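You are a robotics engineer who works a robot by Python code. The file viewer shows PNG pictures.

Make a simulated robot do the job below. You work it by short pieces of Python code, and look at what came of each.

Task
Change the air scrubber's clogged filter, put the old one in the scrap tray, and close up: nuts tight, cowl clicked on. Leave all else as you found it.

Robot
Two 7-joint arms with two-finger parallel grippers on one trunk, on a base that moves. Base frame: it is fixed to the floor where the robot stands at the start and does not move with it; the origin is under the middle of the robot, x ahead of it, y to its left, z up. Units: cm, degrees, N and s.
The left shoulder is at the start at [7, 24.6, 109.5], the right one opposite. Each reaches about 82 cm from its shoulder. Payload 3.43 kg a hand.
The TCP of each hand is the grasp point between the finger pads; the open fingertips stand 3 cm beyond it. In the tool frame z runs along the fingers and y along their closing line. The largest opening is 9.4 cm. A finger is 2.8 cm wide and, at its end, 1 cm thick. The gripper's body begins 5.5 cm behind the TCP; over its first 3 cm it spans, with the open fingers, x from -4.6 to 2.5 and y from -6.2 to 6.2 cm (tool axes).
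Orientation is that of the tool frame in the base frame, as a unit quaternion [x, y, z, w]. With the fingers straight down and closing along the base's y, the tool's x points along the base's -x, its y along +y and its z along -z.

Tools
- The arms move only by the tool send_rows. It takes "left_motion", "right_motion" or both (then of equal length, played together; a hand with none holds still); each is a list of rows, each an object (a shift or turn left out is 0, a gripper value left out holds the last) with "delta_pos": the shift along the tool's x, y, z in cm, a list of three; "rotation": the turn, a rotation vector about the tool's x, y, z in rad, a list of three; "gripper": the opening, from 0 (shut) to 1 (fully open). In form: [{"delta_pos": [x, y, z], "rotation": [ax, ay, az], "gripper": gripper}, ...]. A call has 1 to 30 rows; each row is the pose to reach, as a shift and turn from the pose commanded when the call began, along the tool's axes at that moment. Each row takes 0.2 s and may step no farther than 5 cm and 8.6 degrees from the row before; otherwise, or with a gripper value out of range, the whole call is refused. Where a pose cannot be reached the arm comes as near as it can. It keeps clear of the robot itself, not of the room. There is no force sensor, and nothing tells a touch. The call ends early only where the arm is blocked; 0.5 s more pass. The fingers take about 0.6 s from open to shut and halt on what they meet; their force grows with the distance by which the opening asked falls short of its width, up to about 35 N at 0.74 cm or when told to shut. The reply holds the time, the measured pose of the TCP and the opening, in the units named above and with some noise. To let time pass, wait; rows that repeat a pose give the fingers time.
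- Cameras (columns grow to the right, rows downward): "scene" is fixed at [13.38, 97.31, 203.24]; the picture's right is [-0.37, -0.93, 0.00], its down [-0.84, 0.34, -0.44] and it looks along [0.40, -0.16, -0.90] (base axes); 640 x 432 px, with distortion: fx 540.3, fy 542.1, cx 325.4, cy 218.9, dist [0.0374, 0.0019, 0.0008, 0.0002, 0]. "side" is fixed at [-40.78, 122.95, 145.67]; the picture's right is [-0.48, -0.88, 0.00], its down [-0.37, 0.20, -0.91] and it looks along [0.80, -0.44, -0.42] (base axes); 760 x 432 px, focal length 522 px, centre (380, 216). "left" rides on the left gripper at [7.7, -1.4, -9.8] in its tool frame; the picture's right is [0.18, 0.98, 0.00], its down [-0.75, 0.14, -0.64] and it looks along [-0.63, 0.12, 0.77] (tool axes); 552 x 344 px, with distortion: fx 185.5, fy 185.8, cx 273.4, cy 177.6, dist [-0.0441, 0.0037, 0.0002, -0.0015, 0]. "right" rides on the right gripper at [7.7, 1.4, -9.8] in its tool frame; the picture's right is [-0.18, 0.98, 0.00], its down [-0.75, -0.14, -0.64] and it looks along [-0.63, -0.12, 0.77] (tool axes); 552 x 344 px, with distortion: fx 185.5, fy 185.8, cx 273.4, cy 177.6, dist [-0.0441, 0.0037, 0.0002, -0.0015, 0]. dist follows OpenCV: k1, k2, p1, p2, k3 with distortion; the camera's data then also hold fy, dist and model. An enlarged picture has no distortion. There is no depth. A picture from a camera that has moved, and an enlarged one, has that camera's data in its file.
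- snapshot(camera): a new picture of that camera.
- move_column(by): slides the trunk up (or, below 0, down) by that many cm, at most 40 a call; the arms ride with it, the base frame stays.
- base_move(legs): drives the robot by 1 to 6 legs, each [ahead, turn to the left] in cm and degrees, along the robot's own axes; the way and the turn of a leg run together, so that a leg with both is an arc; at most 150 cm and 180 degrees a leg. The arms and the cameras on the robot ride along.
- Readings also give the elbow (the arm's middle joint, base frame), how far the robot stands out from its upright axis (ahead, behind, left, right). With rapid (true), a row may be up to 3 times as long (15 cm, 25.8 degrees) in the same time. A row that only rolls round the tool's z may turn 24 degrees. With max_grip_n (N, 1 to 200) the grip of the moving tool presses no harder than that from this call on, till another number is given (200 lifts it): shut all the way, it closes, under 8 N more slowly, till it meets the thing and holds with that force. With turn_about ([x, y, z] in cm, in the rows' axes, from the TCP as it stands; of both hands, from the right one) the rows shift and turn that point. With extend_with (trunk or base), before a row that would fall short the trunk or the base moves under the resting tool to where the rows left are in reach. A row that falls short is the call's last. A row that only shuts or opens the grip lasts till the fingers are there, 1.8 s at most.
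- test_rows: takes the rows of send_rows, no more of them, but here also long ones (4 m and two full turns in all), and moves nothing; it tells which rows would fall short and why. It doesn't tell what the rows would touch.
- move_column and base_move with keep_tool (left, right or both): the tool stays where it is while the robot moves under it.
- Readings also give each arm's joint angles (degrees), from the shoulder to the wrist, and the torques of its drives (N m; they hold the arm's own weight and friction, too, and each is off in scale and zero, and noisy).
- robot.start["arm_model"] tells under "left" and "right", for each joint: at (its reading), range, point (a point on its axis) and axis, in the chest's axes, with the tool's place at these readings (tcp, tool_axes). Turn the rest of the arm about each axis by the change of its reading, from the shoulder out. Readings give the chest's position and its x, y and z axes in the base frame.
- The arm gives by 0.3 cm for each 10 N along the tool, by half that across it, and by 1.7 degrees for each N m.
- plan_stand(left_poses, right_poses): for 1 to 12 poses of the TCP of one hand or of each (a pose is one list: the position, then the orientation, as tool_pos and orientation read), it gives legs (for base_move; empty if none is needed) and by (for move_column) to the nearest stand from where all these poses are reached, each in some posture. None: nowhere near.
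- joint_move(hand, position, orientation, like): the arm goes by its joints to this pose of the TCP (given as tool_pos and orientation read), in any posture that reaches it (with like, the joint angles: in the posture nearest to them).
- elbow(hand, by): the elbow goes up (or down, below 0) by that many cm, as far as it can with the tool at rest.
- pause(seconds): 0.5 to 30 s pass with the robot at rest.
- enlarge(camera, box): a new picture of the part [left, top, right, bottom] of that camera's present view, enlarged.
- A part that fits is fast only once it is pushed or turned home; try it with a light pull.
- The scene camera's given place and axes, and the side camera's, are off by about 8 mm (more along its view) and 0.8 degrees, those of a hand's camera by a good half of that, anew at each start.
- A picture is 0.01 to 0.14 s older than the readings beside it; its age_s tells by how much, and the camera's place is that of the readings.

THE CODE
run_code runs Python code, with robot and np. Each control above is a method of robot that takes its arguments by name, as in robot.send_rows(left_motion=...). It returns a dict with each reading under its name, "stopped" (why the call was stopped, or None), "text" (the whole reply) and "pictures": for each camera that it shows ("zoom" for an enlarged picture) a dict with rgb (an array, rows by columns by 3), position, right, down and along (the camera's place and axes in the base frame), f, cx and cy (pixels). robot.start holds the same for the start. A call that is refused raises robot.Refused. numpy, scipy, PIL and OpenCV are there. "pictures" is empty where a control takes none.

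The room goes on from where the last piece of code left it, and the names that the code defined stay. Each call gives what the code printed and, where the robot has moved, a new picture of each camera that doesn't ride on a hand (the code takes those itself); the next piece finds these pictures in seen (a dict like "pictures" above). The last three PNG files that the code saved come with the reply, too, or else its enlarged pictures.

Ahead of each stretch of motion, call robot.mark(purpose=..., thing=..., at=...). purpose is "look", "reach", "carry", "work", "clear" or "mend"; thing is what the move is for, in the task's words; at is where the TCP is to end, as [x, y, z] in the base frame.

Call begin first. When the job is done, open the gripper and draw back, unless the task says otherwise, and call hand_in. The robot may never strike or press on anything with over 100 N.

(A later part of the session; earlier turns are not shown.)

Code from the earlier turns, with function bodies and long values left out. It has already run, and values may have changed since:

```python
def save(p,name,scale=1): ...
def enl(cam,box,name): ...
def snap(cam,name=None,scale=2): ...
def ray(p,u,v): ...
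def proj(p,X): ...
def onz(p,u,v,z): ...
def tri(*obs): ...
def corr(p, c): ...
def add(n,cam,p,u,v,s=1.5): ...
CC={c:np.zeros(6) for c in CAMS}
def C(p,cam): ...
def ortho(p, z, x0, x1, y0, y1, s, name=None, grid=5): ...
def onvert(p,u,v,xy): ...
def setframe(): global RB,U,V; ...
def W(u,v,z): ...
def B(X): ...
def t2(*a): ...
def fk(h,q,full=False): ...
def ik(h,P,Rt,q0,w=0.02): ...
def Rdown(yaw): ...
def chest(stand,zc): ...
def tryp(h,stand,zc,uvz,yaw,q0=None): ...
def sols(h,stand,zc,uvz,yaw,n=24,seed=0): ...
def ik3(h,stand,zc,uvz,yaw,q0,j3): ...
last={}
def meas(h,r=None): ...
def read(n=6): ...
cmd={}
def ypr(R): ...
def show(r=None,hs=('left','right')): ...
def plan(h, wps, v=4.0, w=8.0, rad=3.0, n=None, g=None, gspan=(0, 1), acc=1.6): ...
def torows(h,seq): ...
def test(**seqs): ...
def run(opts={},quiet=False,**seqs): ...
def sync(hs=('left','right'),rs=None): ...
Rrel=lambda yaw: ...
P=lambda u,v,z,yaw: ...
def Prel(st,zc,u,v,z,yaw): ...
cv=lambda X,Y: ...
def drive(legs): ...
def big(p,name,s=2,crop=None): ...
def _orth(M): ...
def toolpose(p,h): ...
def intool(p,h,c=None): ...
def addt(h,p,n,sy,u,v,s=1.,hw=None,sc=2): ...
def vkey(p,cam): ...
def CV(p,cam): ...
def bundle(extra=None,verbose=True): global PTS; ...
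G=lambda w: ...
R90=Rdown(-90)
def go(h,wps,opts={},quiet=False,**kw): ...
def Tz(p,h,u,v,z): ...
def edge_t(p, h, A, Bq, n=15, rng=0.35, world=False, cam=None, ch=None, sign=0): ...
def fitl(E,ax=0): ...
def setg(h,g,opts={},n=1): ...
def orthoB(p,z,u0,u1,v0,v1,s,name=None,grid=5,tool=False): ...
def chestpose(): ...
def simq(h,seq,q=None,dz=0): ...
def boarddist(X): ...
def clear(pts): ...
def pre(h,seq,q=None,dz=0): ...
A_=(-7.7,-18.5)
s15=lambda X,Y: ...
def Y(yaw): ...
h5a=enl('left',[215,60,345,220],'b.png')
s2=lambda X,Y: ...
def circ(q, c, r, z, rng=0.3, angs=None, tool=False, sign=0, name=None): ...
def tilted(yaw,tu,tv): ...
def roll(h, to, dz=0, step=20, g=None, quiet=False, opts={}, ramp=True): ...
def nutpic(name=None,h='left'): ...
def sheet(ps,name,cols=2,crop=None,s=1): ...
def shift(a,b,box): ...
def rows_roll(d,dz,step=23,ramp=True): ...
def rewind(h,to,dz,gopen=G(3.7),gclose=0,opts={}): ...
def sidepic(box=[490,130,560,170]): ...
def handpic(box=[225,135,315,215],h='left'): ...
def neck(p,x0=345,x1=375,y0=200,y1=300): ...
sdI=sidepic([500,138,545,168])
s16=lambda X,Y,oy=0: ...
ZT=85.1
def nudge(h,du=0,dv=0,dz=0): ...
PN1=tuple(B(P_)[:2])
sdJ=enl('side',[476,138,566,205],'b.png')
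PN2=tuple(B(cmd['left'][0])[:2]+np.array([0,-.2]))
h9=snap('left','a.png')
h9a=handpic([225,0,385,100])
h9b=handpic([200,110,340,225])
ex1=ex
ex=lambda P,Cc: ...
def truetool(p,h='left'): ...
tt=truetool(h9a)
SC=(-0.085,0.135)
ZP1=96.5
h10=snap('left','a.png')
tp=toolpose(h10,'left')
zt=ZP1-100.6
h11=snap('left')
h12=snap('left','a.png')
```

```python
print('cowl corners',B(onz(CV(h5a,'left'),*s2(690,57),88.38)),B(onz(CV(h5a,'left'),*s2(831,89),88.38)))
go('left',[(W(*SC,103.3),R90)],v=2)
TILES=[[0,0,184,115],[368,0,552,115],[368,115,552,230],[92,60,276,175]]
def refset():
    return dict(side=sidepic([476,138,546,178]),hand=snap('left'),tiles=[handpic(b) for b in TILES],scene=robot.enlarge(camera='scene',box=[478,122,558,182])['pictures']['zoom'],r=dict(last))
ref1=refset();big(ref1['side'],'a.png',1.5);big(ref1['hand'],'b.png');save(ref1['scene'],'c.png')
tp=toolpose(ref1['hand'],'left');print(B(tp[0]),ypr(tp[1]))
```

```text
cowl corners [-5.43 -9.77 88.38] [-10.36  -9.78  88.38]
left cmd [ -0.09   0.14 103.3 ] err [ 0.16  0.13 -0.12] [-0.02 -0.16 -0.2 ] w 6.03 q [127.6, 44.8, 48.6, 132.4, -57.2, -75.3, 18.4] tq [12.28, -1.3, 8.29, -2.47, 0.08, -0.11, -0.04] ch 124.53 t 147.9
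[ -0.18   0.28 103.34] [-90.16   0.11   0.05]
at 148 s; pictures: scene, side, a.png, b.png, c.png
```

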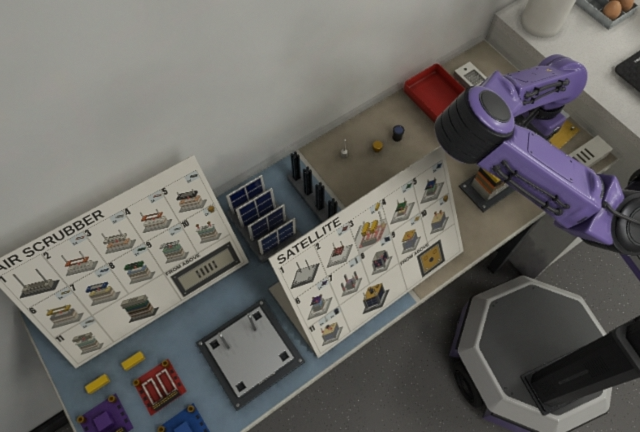

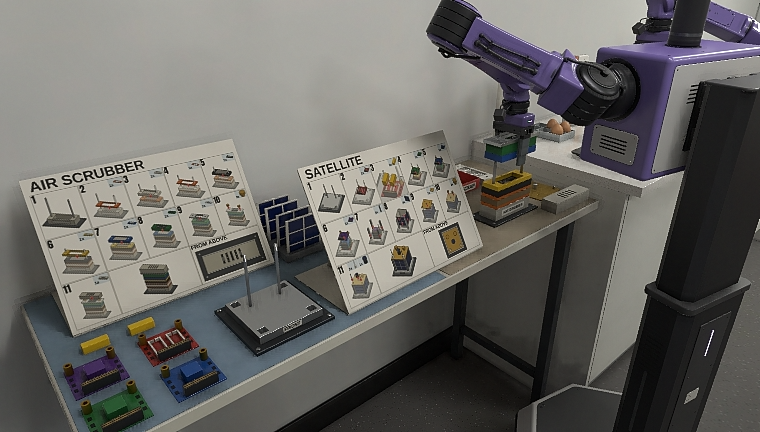

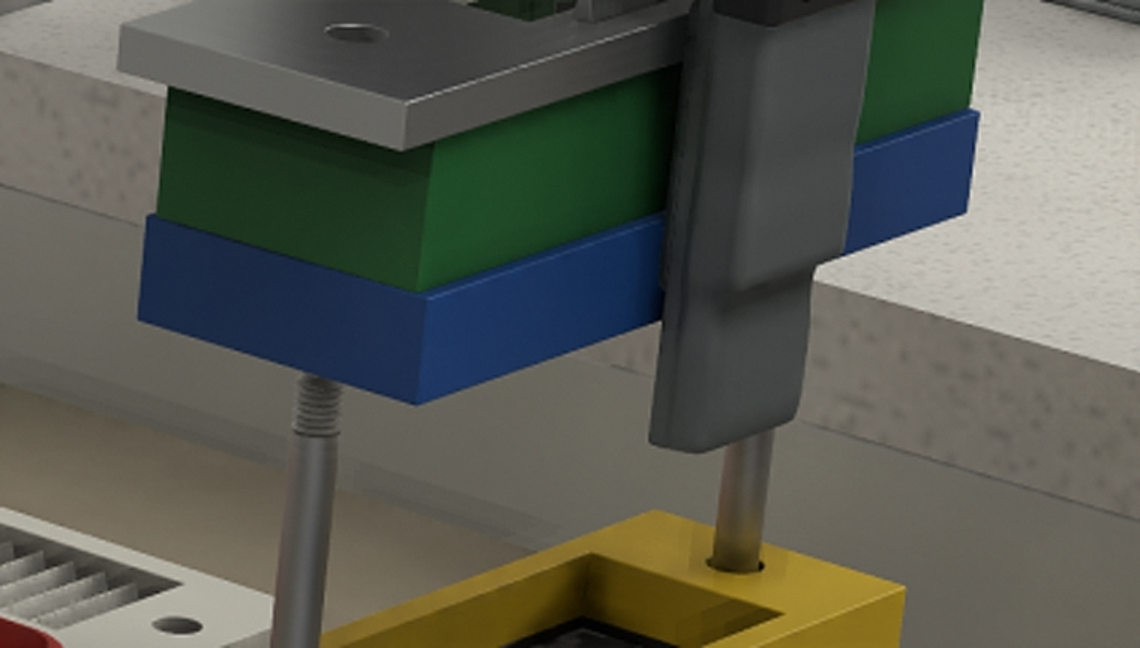

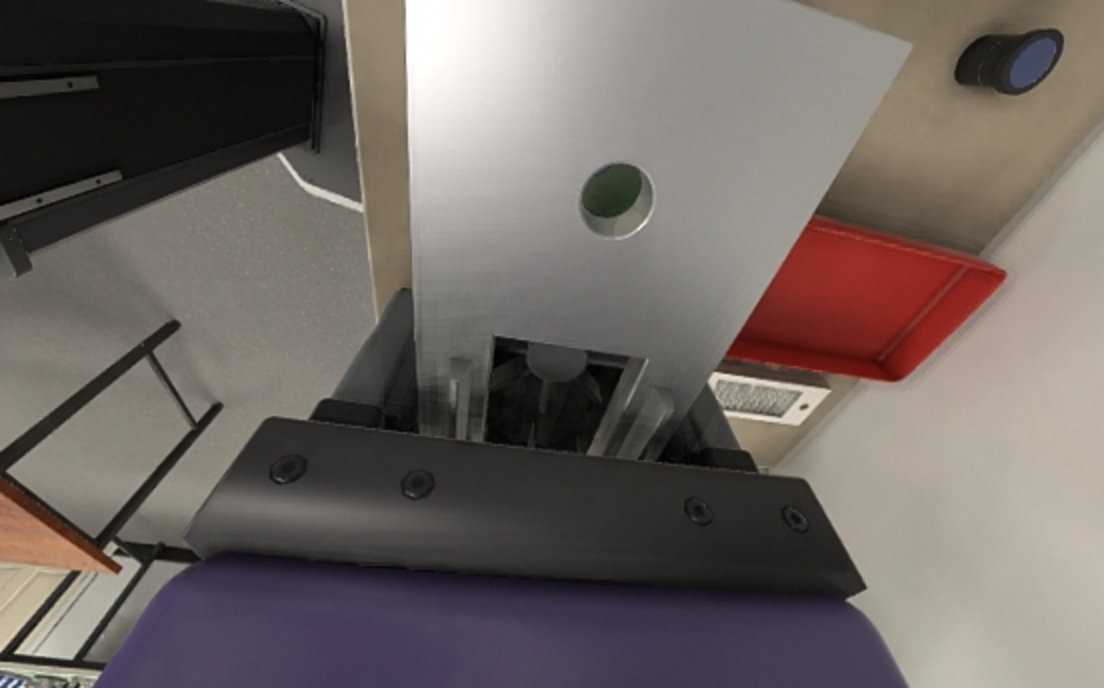

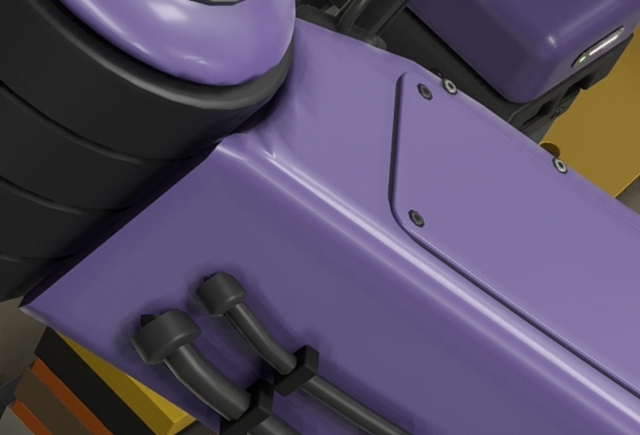

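```python
A2=(-7.87,-18.42)
wp=[(W(*SC,107.5),R90),(W(-6.5,-13,106.5),R90),(W(*A2,100),R90),(W(*A2,92.5),R90),(W(*A2,89.45),R90)]
kw=dict(v=[2.5,3.5,3.5,3,.9],rad=[1.8,5,3,0],acc=1.2)
seq=plan('left',wp,**kw);pre('left',seq);r=test(left=seq);assert 'every row' in r['text']
go('left',wp,**kw)
sdM=sidepic([525,165,600,222]);big(sdM,'a.png',1.5);h13=snap('left','b.png');tp=toolpose(h13,'left');print(B(tp[0]),ypr(tp[1]))
sdN=sidepic([470,138,550,205]);save(sdN,'c.png')
```

```text
pred q [107.  -5.  51. 106. -68. -55.  39.] el [ -0.   5. 131.] max ik err 0.0 board clearance 15.0
every row is in reach
left cmd [ -7.87 -18.42  89.45] err [ 0.11  0.12 -0.09] [-0.07  0.09 -0.04] w 6.03 q [107.5, -5.4, 50.2, 106.5, -67.2, -53.9, 38.4] tq [12.84, 3.16, 7.51, -1.7, -0.02, 0.04, -0.03] ch 124.48 t 151.6
[ -8.05 -18.42  89.55] [-90.14  -0.07  -0.16]
at 152 s; pictures: scene, side, a.png, b.png, c.png
```

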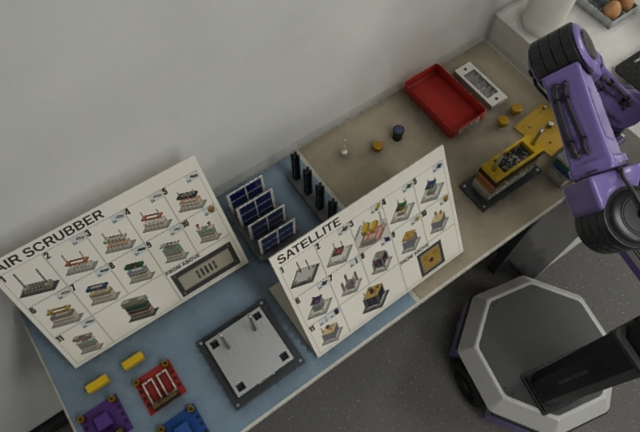

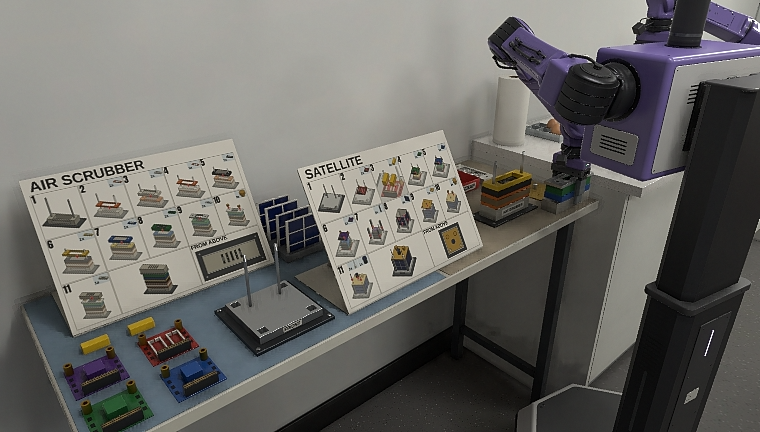

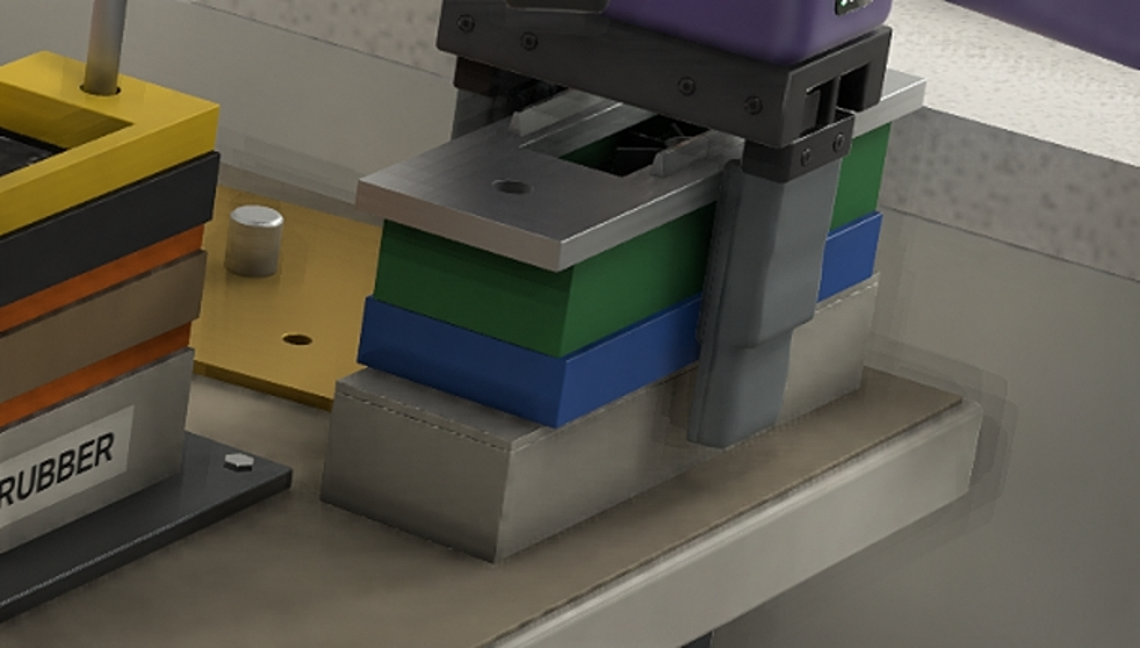

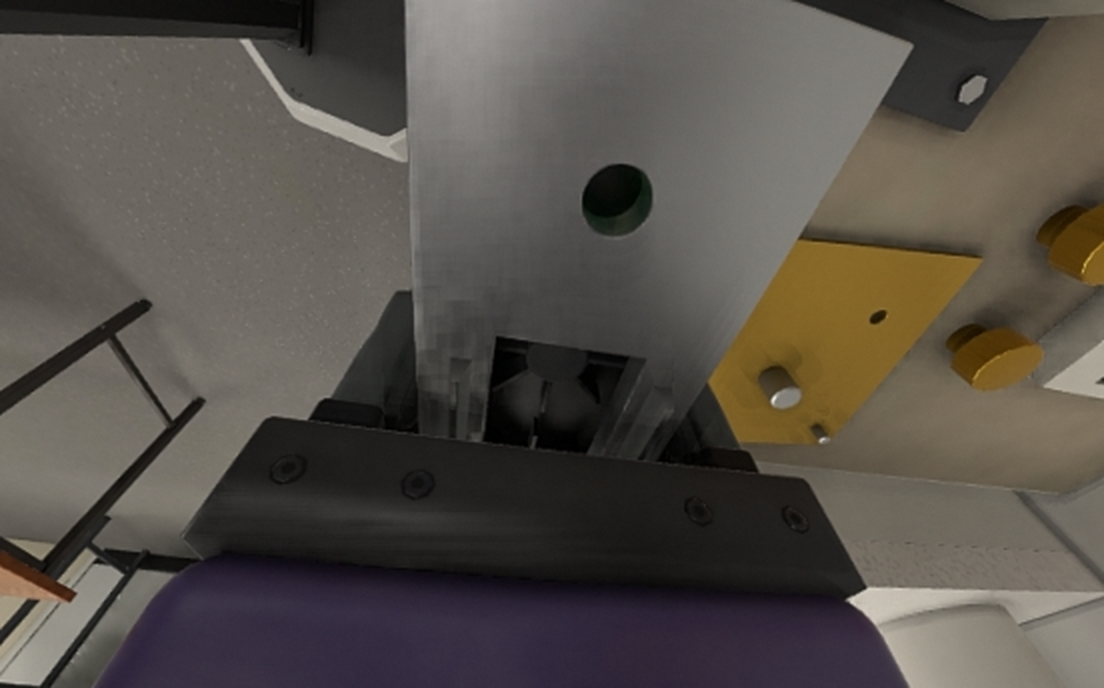

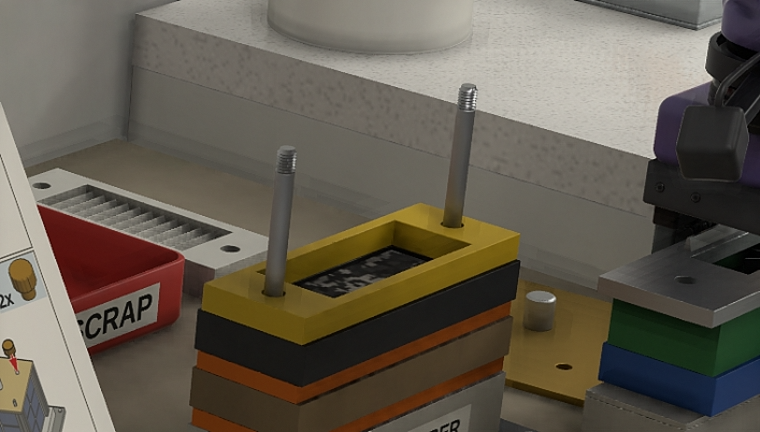

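```python
SM=CV(sdM,'side')
print('blue bot',B(onvert(SM,*s15(556,428),W(-7.9-2.76,-18.35+7.4,0)[:2])),B(onvert(SM,*s15(357,362),W(-7.9+2.76,-18.35+7.4,0)[:2])))
print('cowl top',B(onvert(SM,*s15(511,448),W(-10.36,-9.78,0)[:2])),B(onvert(SM,*s15(336,382),W(-5.43,-9.77,0)[:2])),'bot',B(onvert(SM,*s15(495,562),W(-10.36,-9.78,0)[:2])))
scJ=enl('scene',[470,92,560,182],'a.png');big(scJ,'a.png',1.6)
SJ=CV(scJ,'scene');print(circ(SJ,PN1,1.37,ZT+2.35,angs=np.arange(-150,30,6)),circ(SJ,PN2,1.37,ZT+2.35,angs=np.arange(-150,30,6)),PN1,PN2)
```

```text
blue bot [-10.72 -10.98  88.49] [ -5.17 -10.97  88.47]
cowl top [-10.31  -9.75  88.18] [-5.39 -9.75 88.34] bot [-10.34  -9.77  85.14]
[ 12.89 -17.02   1.36   0.01] [ 11.96 -11.48   1.38   0.02] (np.float64(12.820000000000006), np.float64(-17.000000000000004)) (np.float64(12.030000000000001), np.float64(-11.600000000000003))
at 152 s; pictures: a.png
```

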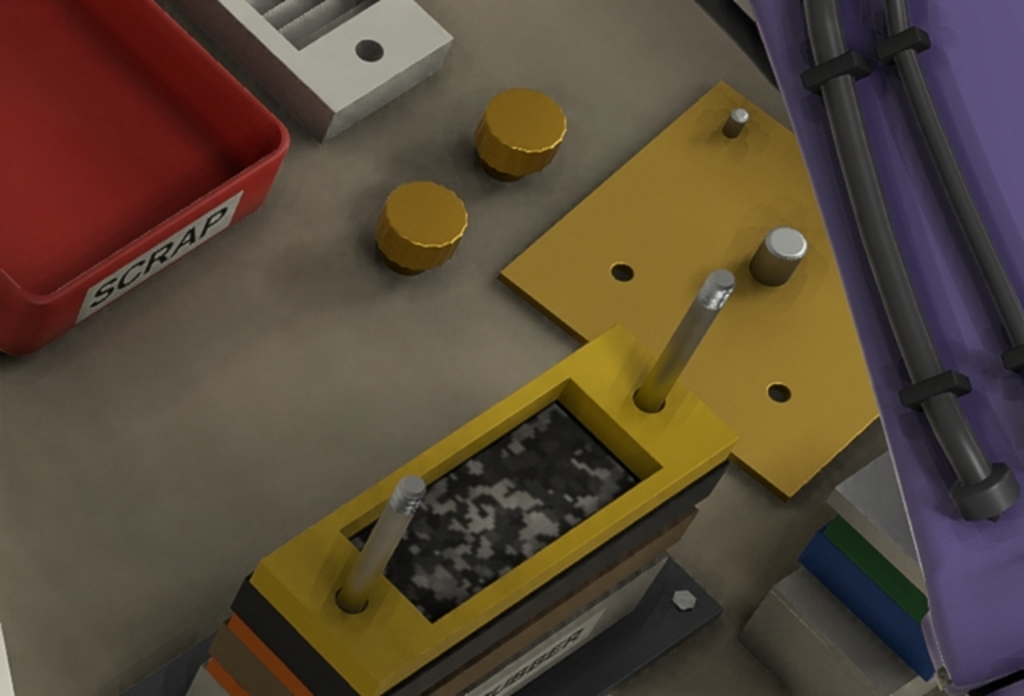

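```python
P_,R_=cmd['left'];Pd=P_-[0,0,.13]
run(left=[(Pd,R_,None),(Pd,R_,None),(Pd,R_,G(7.3))]);A2cmd=B(Pd)
h14=snap('left');zt=-4.1
print([np.round(fitl(edge_t(h14,'left',[7,sy*2.78,zt],[2,sy*2.78,zt],20,rng=.25,sign=sy)),3) for sy in(-1,1)],circ(intool(h14,'left'),(6.1,0),.5,zt,rng=.12,tool=True))
ZP2=96.1
robot.mark(purpose='reach',thing='yellow and black layers',at=[float(x) for x in W(*SC,ZP2)])
wp=[(W(*A2,101),R90),(W(-6,-12,108),R90),(W(*SC,108),R90),(W(*SC,101),R90)]
kw=dict(v=[3,4,4,3],rad=[2.5,4,3],g=G(6.9),gspan=(.5,.8))
seq=plan('left',wp,**kw);pre('left',seq);r=test(left=seq);assert 'every row' in r['text']
go('left',wp,**kw)
h15=snap('left','a.png');tp=toolpose(h15,'left');print(B(tp[0]),ypr(tp[1]))
h15a=handpic([230,10,400,125]);big(h15a,'b.png')
zt=101-95.45
print([np.round(fitl(edge_t(h15,'left',[7,sy*2.62,zt],[-5,sy*2.62,zt],20,rng=.25,sign=sy)),3) for sy in(-1,1)])
```

```text
left uvz [ -7.79 -18.37  89.49] yaw,tilt [-90.04  -0.09  -0.07] w 7.34 q [107.4, -5.4, 50.2, 106.4, -67.1, -53.8, 38.2] el [ -0.   5. 131.]
t 152.5 chest [24.13, 13.72, 124.49] stopped None
[array([-2.81, -0.01,  0.01, 17.  ]), array([ 2.73,  0.16,  0.01, 16.  ])] [ 6.09 -0.03  0.48  0.  ]
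pred q [124.  44.  48. 132. -62. -73.  19.] el [ -3.  30. 136.] max ik err 0.0 board clearance 13.1
every row is in reach
left cmd [ -0.09   0.14 101.  ] err [-0.08 -0.07 -0.06] [0.11 0.23 0.05] w 6.92 q [124.2, 43.2, 47.6, 131.5, -61.5, -72.7, 19.2] tq [10.68, -1.65, 6.98, -1.71, -0.08, 0.04, 0.03] ch 124.48 t 156.0
[ -0.28   0.08 101.03] [-90.03  -0.09   0.16]
[array([-2.57,  0.02,  0.01, 16.  ]), array([ 2.58,  0.36,  0.02, 15.  ])]
at 156 s; pictures: scene, side, a.png, b.png
```

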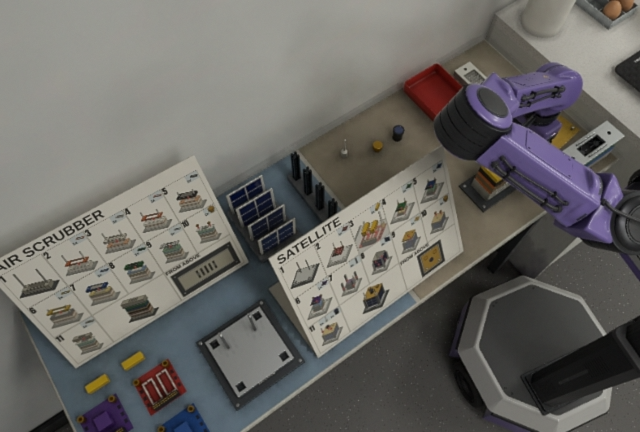

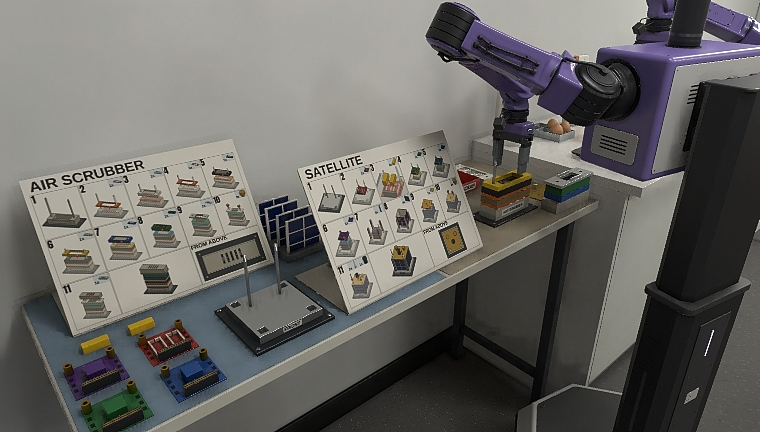

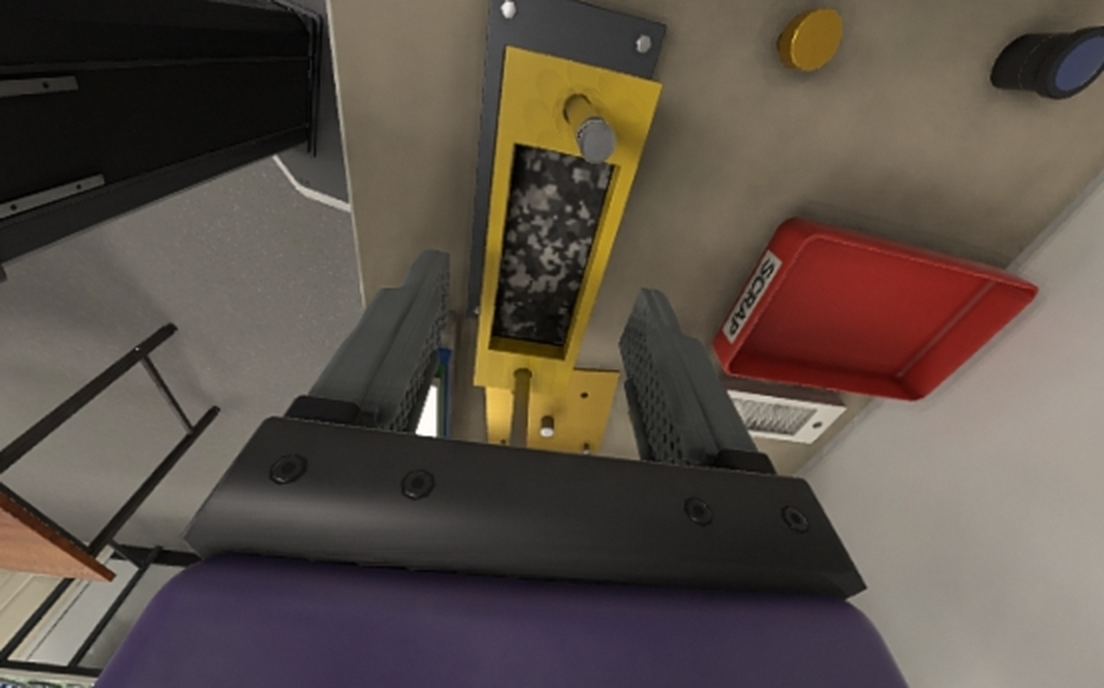

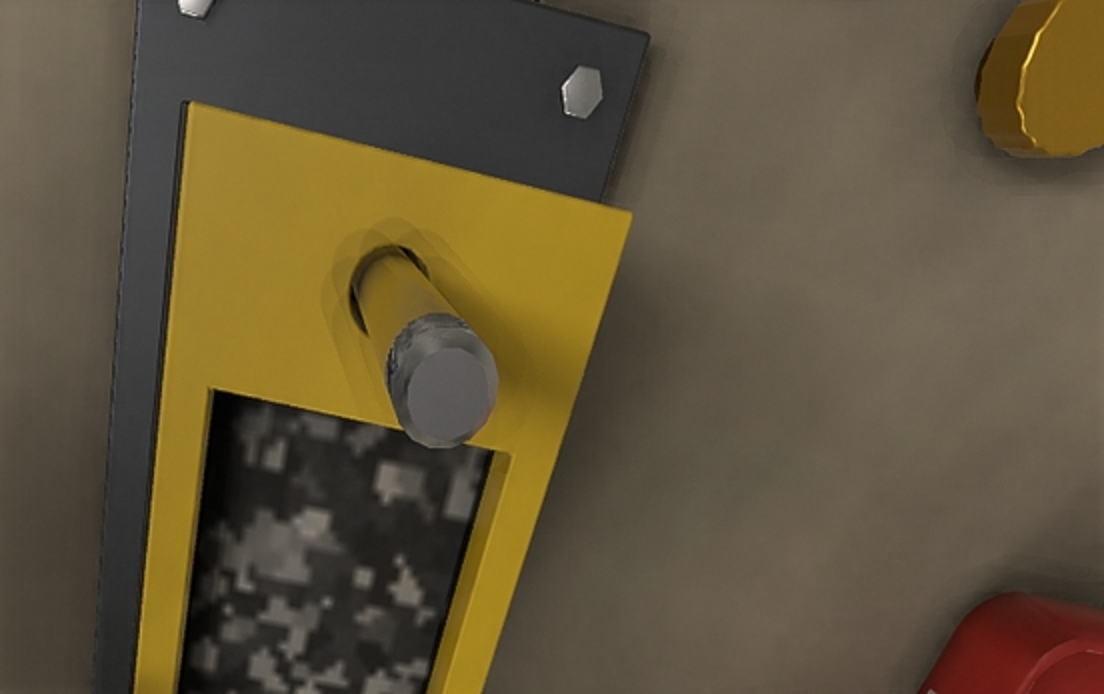

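```python
rt=Tz(h15a,'left',*s2(449,391),101-101.67);print('rod tip in tool',rt)
rb=circ(intool(h15a,'left'),(6.2,0),.5,zt,rng=.1,tool=True,angs=np.arange(-130,10,5));print('hole',rb)
Y0=-0.025
nudge('left',du=-(rt[1]-Y0)*.7,dv=-(rt[0]-6.165))
go('left',[(W(*SC,ZP2),R90)],v=2)
h16=snap('left');zt=ZP2-95.45
def edges(p,hw,zt,x0=7,x1=0,rng=.2,sg=1): 
    e=[fitl(edge_t(p,'left',[x0,sy*hw,zt],[x1,sy*hw,zt],20,rng=rng,sign=sy*sg)) for sy in(-1,1)]
    print('edges',np.round(e[0][:2],2),np.round(e[1][:2],2),'centre y',round((e[0][0]+e[1][0])/2,3),'yaw',round((e[0][1]+e[1][1])/2,2));return e
edges(h16,2.62,zt)
sdO=sidepic([476,150,546,195]);big(sdO,'a.png',1.5);big(h16,'b.png')
```

```text
rod tip in tool [ 6.21  0.08 -0.67]
hole [6.19 0.04 0.47 0.01]
left cmd [-0.09  0.14 96.1 ] err [ 0.22  0.2  -0.06] [0.11 0.23 0.05] w 6.92 q [117.3, 41.2, 45.0, 129.3, -71.1, -67.6, 20.4] tq [11.1, -1.16, 6.72, -0.58, -0.07, 0.05, 0.05] ch 124.31 t 157.3
edges [-2.68 -0.06] [ 2.62 -1.5 ] centre y -0.033 yaw -0.78
at 157 s; pictures: scene, side, a.png, b.png
```

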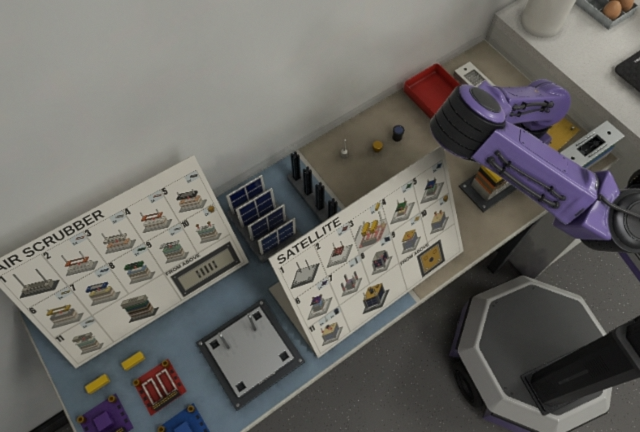

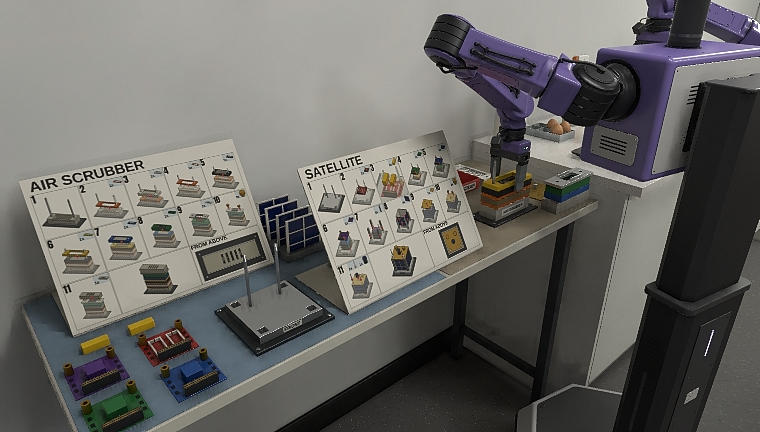

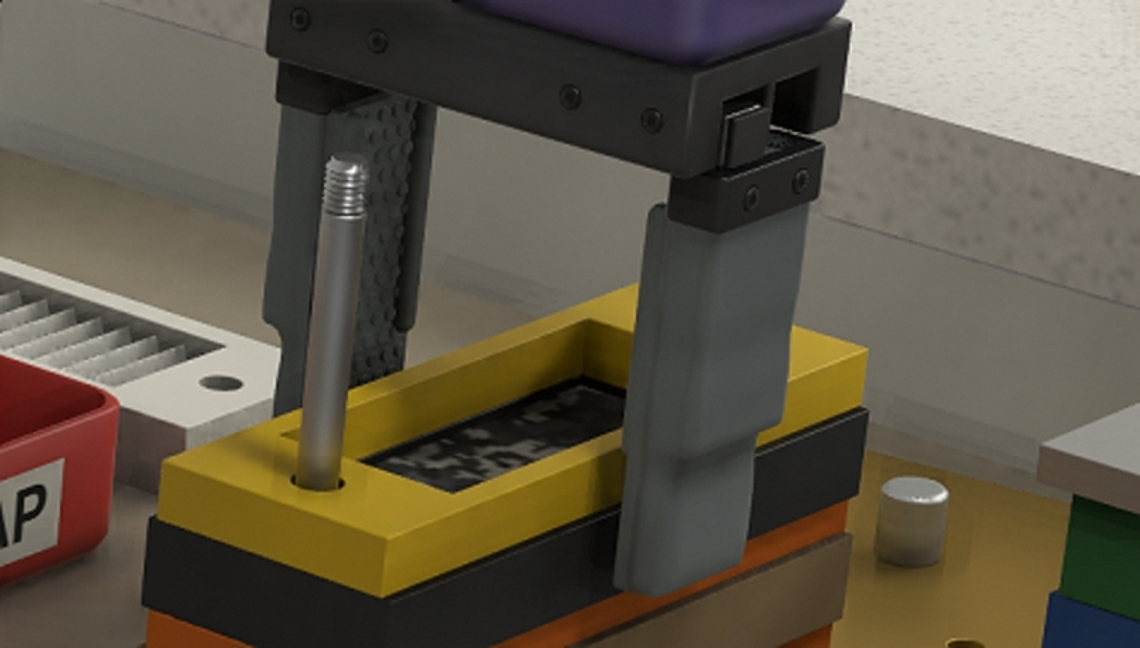

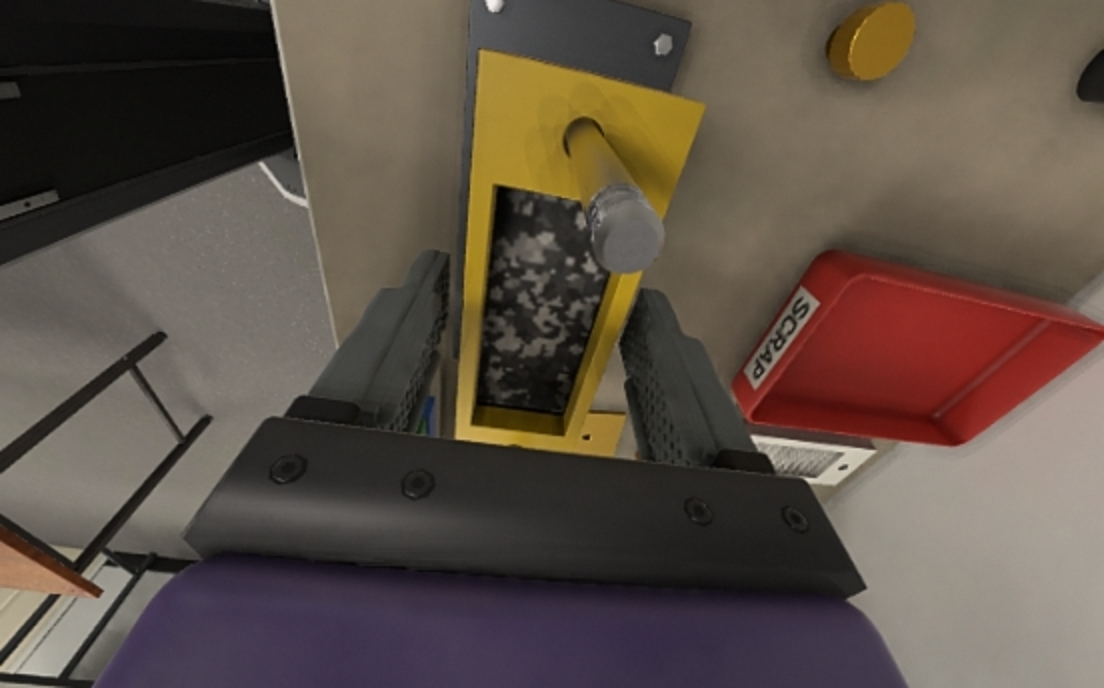

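```python
print('rod tip',Tz(h16,'left',*s2(628,241),ZP2-101.67))
PB=(10.6,0.3)
robot.mark(purpose='carry',thing='yellow and black layers',at=[float(x) for x in W(*PB,88.75)])
setg('left',0)
h17=snap('left')
go('left',[(W(*SC,ZP2+1.5),R90),(W(*SC,105.9),R90)],v=[1,2.2],rad=0,acc=1.0)
ref2=refset();big(ref2['side'],'a.png',1.5);big(ref2['hand'],'b.png')
tp=toolpose(ref2['hand'],'left');print(B(tp[0]),ypr(tp[1]))
hh=handpic([240,10,380,120]);big(hh,'c.png');print(circ(intool(hh,'left'),(6.1,0),.5,zt,rng=.12,tool=True))
```

```text
rod tip [ 6.09 -0.14 -5.57]
left w 5.53 pos [ 0.13  0.35 96.01] tq [11.54, -1.01, 7.01, -0.52, -0.04, 0.03, 0.02] t 158.2
left cmd [ -0.09   0.14 105.9 ] err [ 0.18  0.26 -0.09] [0.11 0.23 0.05] w 5.53 q [131.8, 45.5, 49.7, 132.3, -50.9, -78.4, 17.3] tq [11.39, -1.95, 7.67, -2.88, 0.1, -0.11, -0.01] ch 124.47 t 160.3
[ -0.09   0.25 106.04] [-90.03  -0.1    0.15]
[5.95 0.04 0.49 0.01]
at 160 s; pictures: scene, side, a.png, b.png, c.png
```

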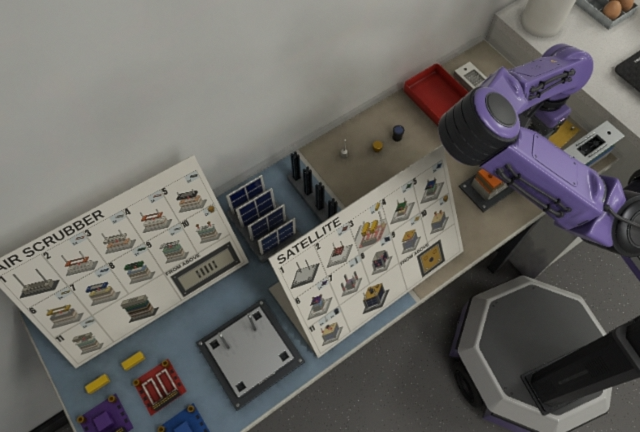

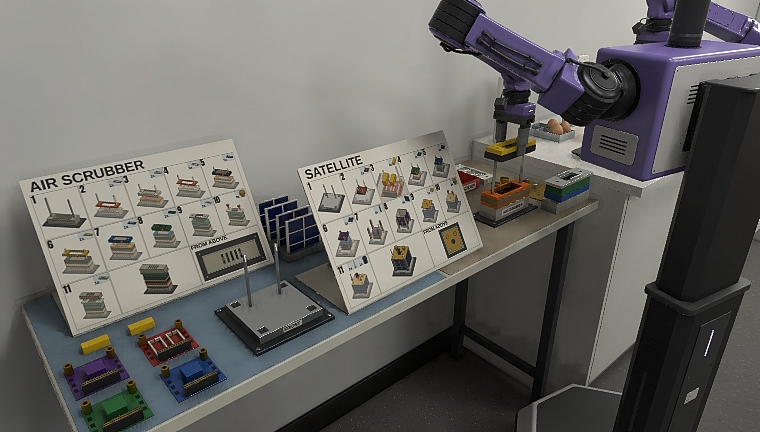

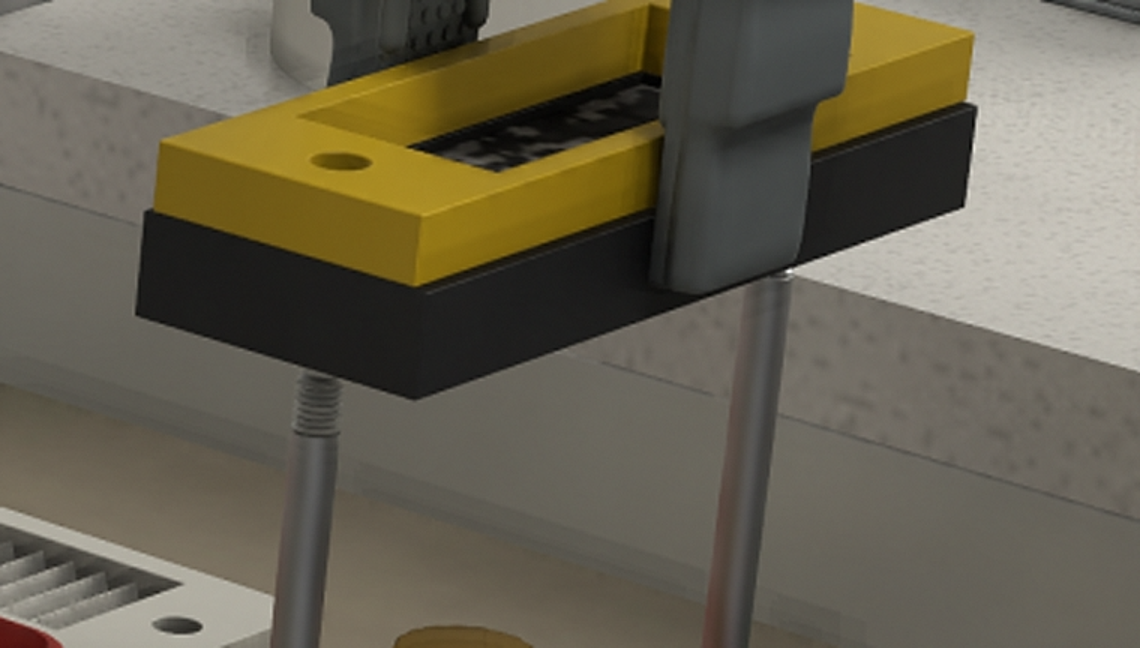

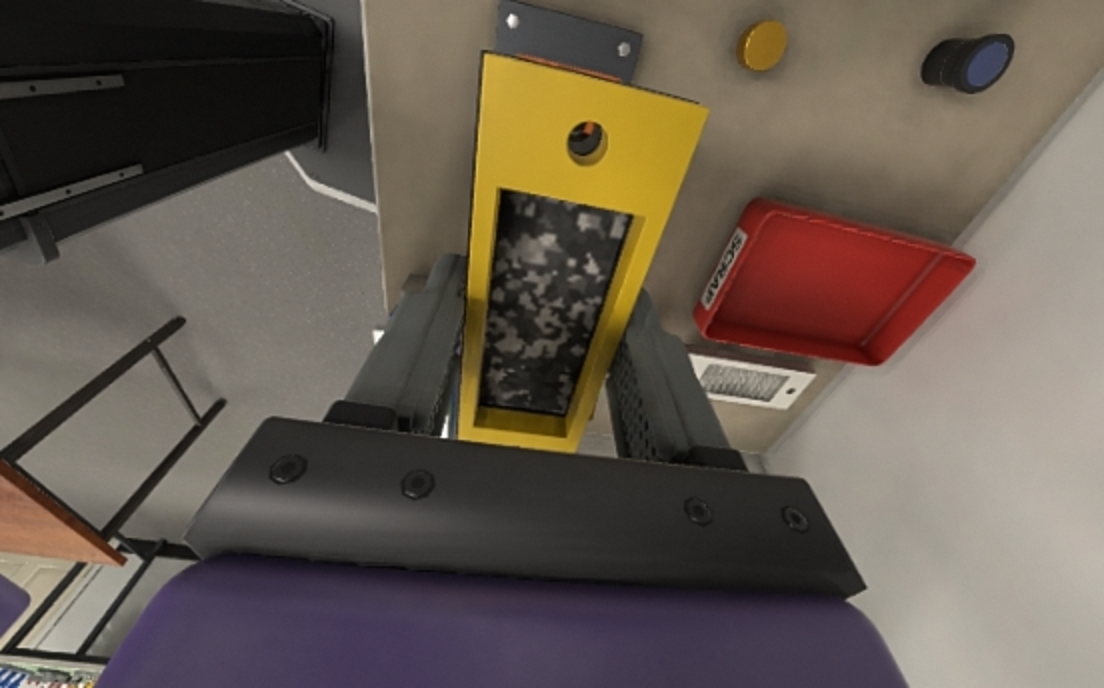

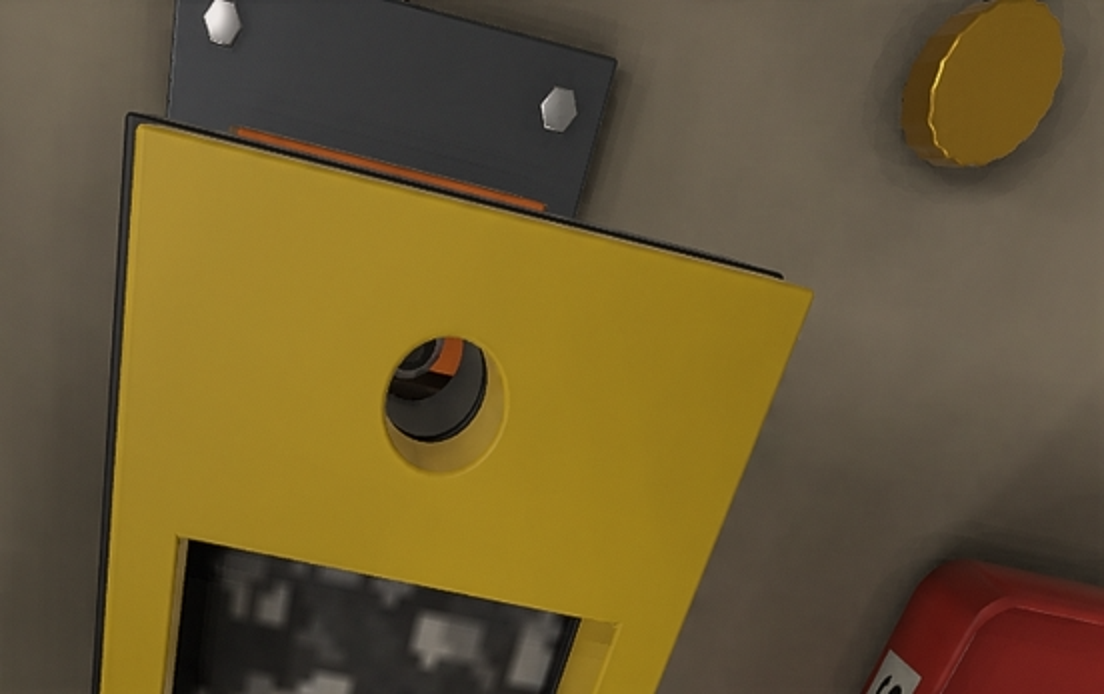

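```python
nudge('left',.05,.15,0)
PB=(10.6,0.0)
wp=[(W(*B(cmd['left'][0])[:2],107.5),R90),(W(*PB,106),R90),(W(*PB,91),R90),(W(*PB,88.7),R90)]
kw=dict(v=[2,3,3.5,.8],rad=[.8,4,0],acc=1.2)
seq=plan('left',wp,**kw);pre('left',seq);r=test(left=seq);assert 'every row' in r['text']
go('left',wp,**kw)
h18=snap('left','a.png');tp=toolpose(h18,'left');print(B(tp[0]),ypr(tp[1]))
sdP=sidepic([455,150,535,210]);big(sdP,'b.png',1.5)
```

```text
pred q [102.  35.  47. 103. -70. -62.   2.] el [  1.  25. 128.] max ik err 0.0 board clearance 4.7
every row is in reach
left cmd [10.6  0.  88.7] err [ 0.11 -0.12 -0.07] [0.11 0.23 0.05] w 5.53 q [102.3, 34.4, 46.9, 102.3, -69.8, -62.1, 1.6] tq [14.54, -0.7, 7.9, -1.23, 0.03, 0.04, -0.03] ch 124.35 t 163.6
[10.54 -0.13 88.74] [-90.07  -0.12   0.12]
at 164 s; pictures: scene, side, a.png, b.png
```

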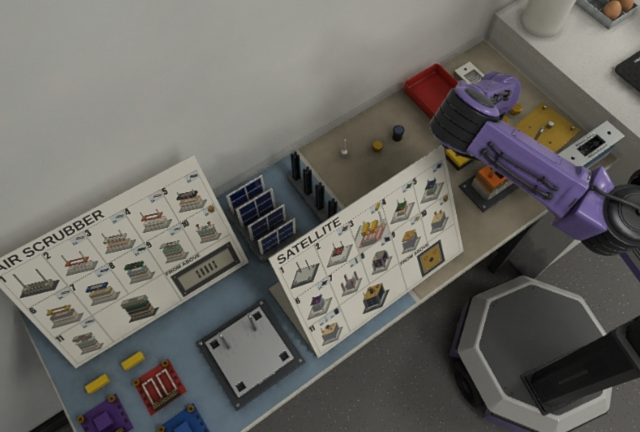

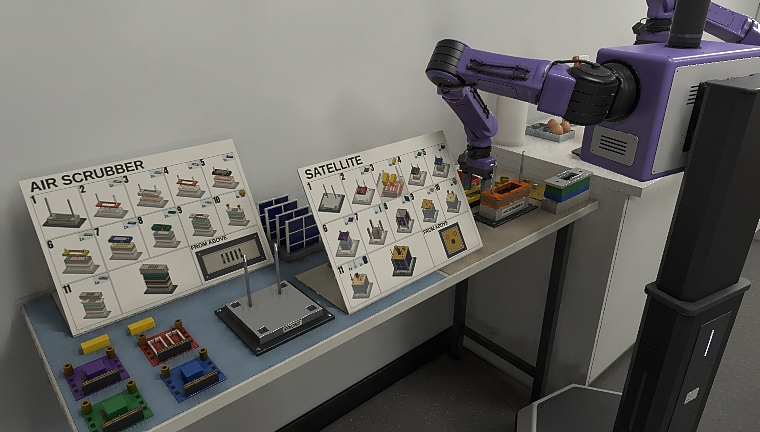

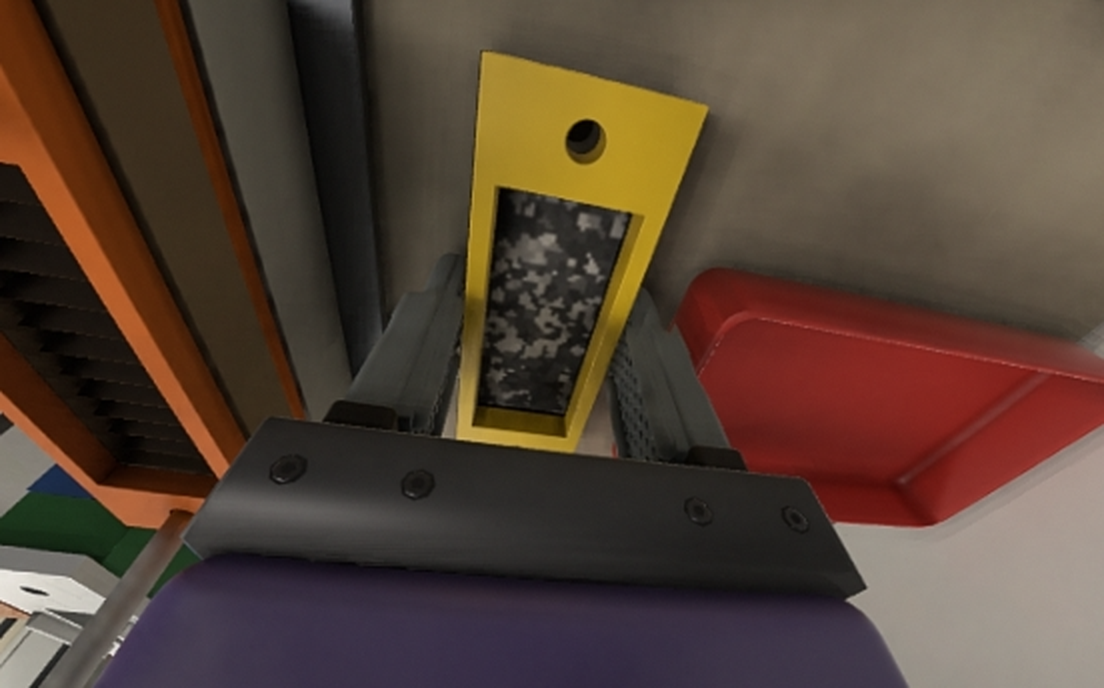

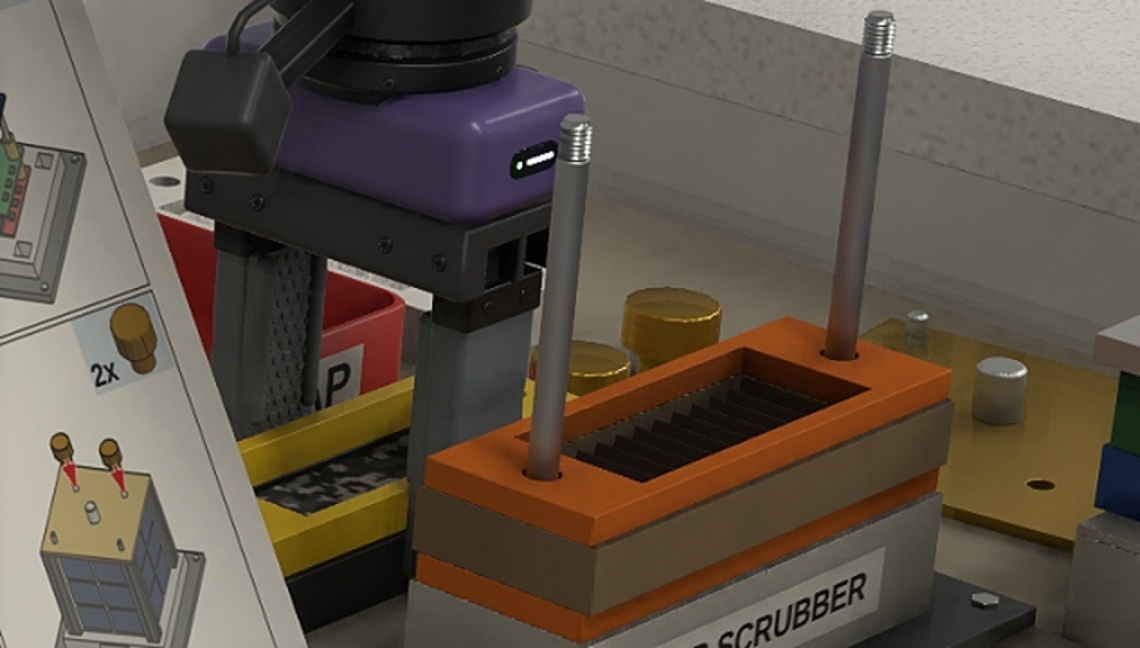

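```python
P_,R_=cmd['left'];Pd=P_-[0,0,.06]
run(left=[(Pd,R_,None),(Pd,R_,G(6.8))]);PBcmd=B(Pd)
hh=handpic([240,10,380,120]);print('yellow hole',circ(intool(hh,'left'),(6.0,0),.5,.65,rng=.12,tool=True))
nudge('left',0,-.05,0)
ZK=94.85
robot.mark(purpose='reach',thing='upper gasket',at=[float(x) for x in W(*SC,ZK)])
wp=[(W(*B(cmd['left'][0])[:2],103),R90),(W(*SC,104),R90),(W(*SC,ZK+.0),R90)]
kw=dict(v=[3.5,3.5,2.5],rad=[4,4])
seq=plan('left',wp,**kw);pre('left',seq);print([B(s[0]).round(1).tolist() for s in seq])
```

```text
left uvz [10.73 -0.15 88.62] yaw,tilt [-89.95  -0.23   0.11] w 6.83 q [102.3, 34.4, 46.9, 102.3, -69.8, -62.1, 1.5] el [  1.  25. 128.]
t 164.3 chest [24.07, 13.75, 124.35] stopped None
yellow hole [ 6.   -0.03  0.48  0.01]
pred q [116.  40.  44. 129. -74. -66.  21.] el [ -1.  28. 133.] max ik err 0.0 board clearance 5.0
[[10.6, -0.0, 89.4], [10.6, -0.0, 91.8], [10.6, -0.0, 95.2], [10.6, -0.0, 98.6], [9.8, -0.0, 101.9], [6.7, 0.0, 103.4], [3.3, 0.1, 103.7], [0.6, 0.1, 102.6], [-0.1, 0.1, 100.3], [-0.1, 0.1, 97.8], [-0.1, 0.1, 95.6], [-0.1, 0.1, 94.8]]
at 164 s; pictures: scene, side, 276_zoom.png
```

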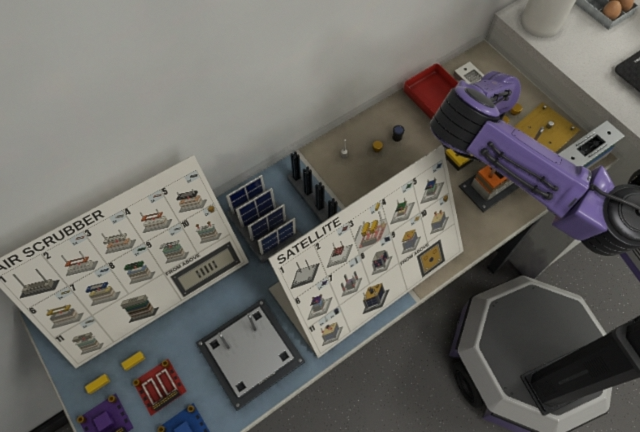

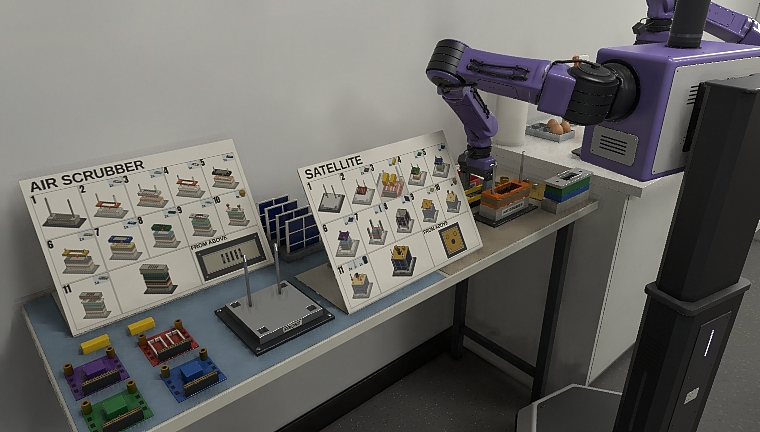

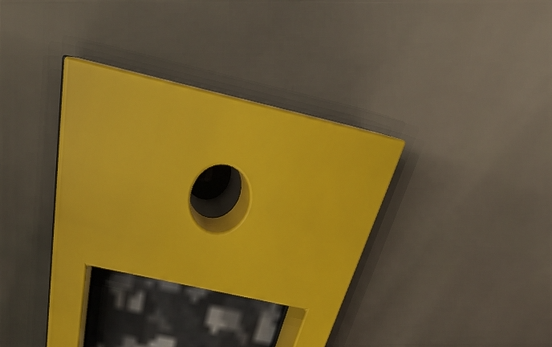

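```python
go('left',wp,**kw)
h19=snap('left','b.png');tp=toolpose(h19,'left');print(B(tp[0]),ypr(tp[1]))
sdQ=sidepic([476,160,546,202]);big(sdQ,'a.png',1.5)
zt=ZK-92.45
def edges(p,hw,zt,x0=7,x1=0,rng=.2,sg=(0,0)): 
    e=[fitl(edge_t(p,'left',[x0,sy*hw,zt],[x1,sy*hw,zt],20,rng=rng,sign=s_)) for sy,s_ in zip((-1,1),sg)]
    print('edges',np.round(e[0][:3],2),np.round(e[1][:3],2),'centre y',round((e[0][0]+e[1][0])/2,3),'yaw',round((e[0][1]+e[1][1])/2,2));return e
edges(h19,2.6,zt,x1=-3);
```

```text
left cmd [-0.09  0.14 94.85] err [ 0.03 -0.07  0.03] [0.11 0.23 0.05] w 6.83 q [115.7, 39.6, 43.9, 128.6, -73.7, -65.4, 21.2] tq [11.22, -0.92, 6.65, -0.47, -0.05, 0.06, 0.04] ch 124.46 t 167.2
[-0.27  0.22 94.84] [-90.2   -0.07   0.24]
edges [-2.48 -0.17  0.01] [ 2.67 -0.14  0.01] centre y 0.096 yaw -0.15
at 167 s; pictures: scene, side, b.png, a.png
```

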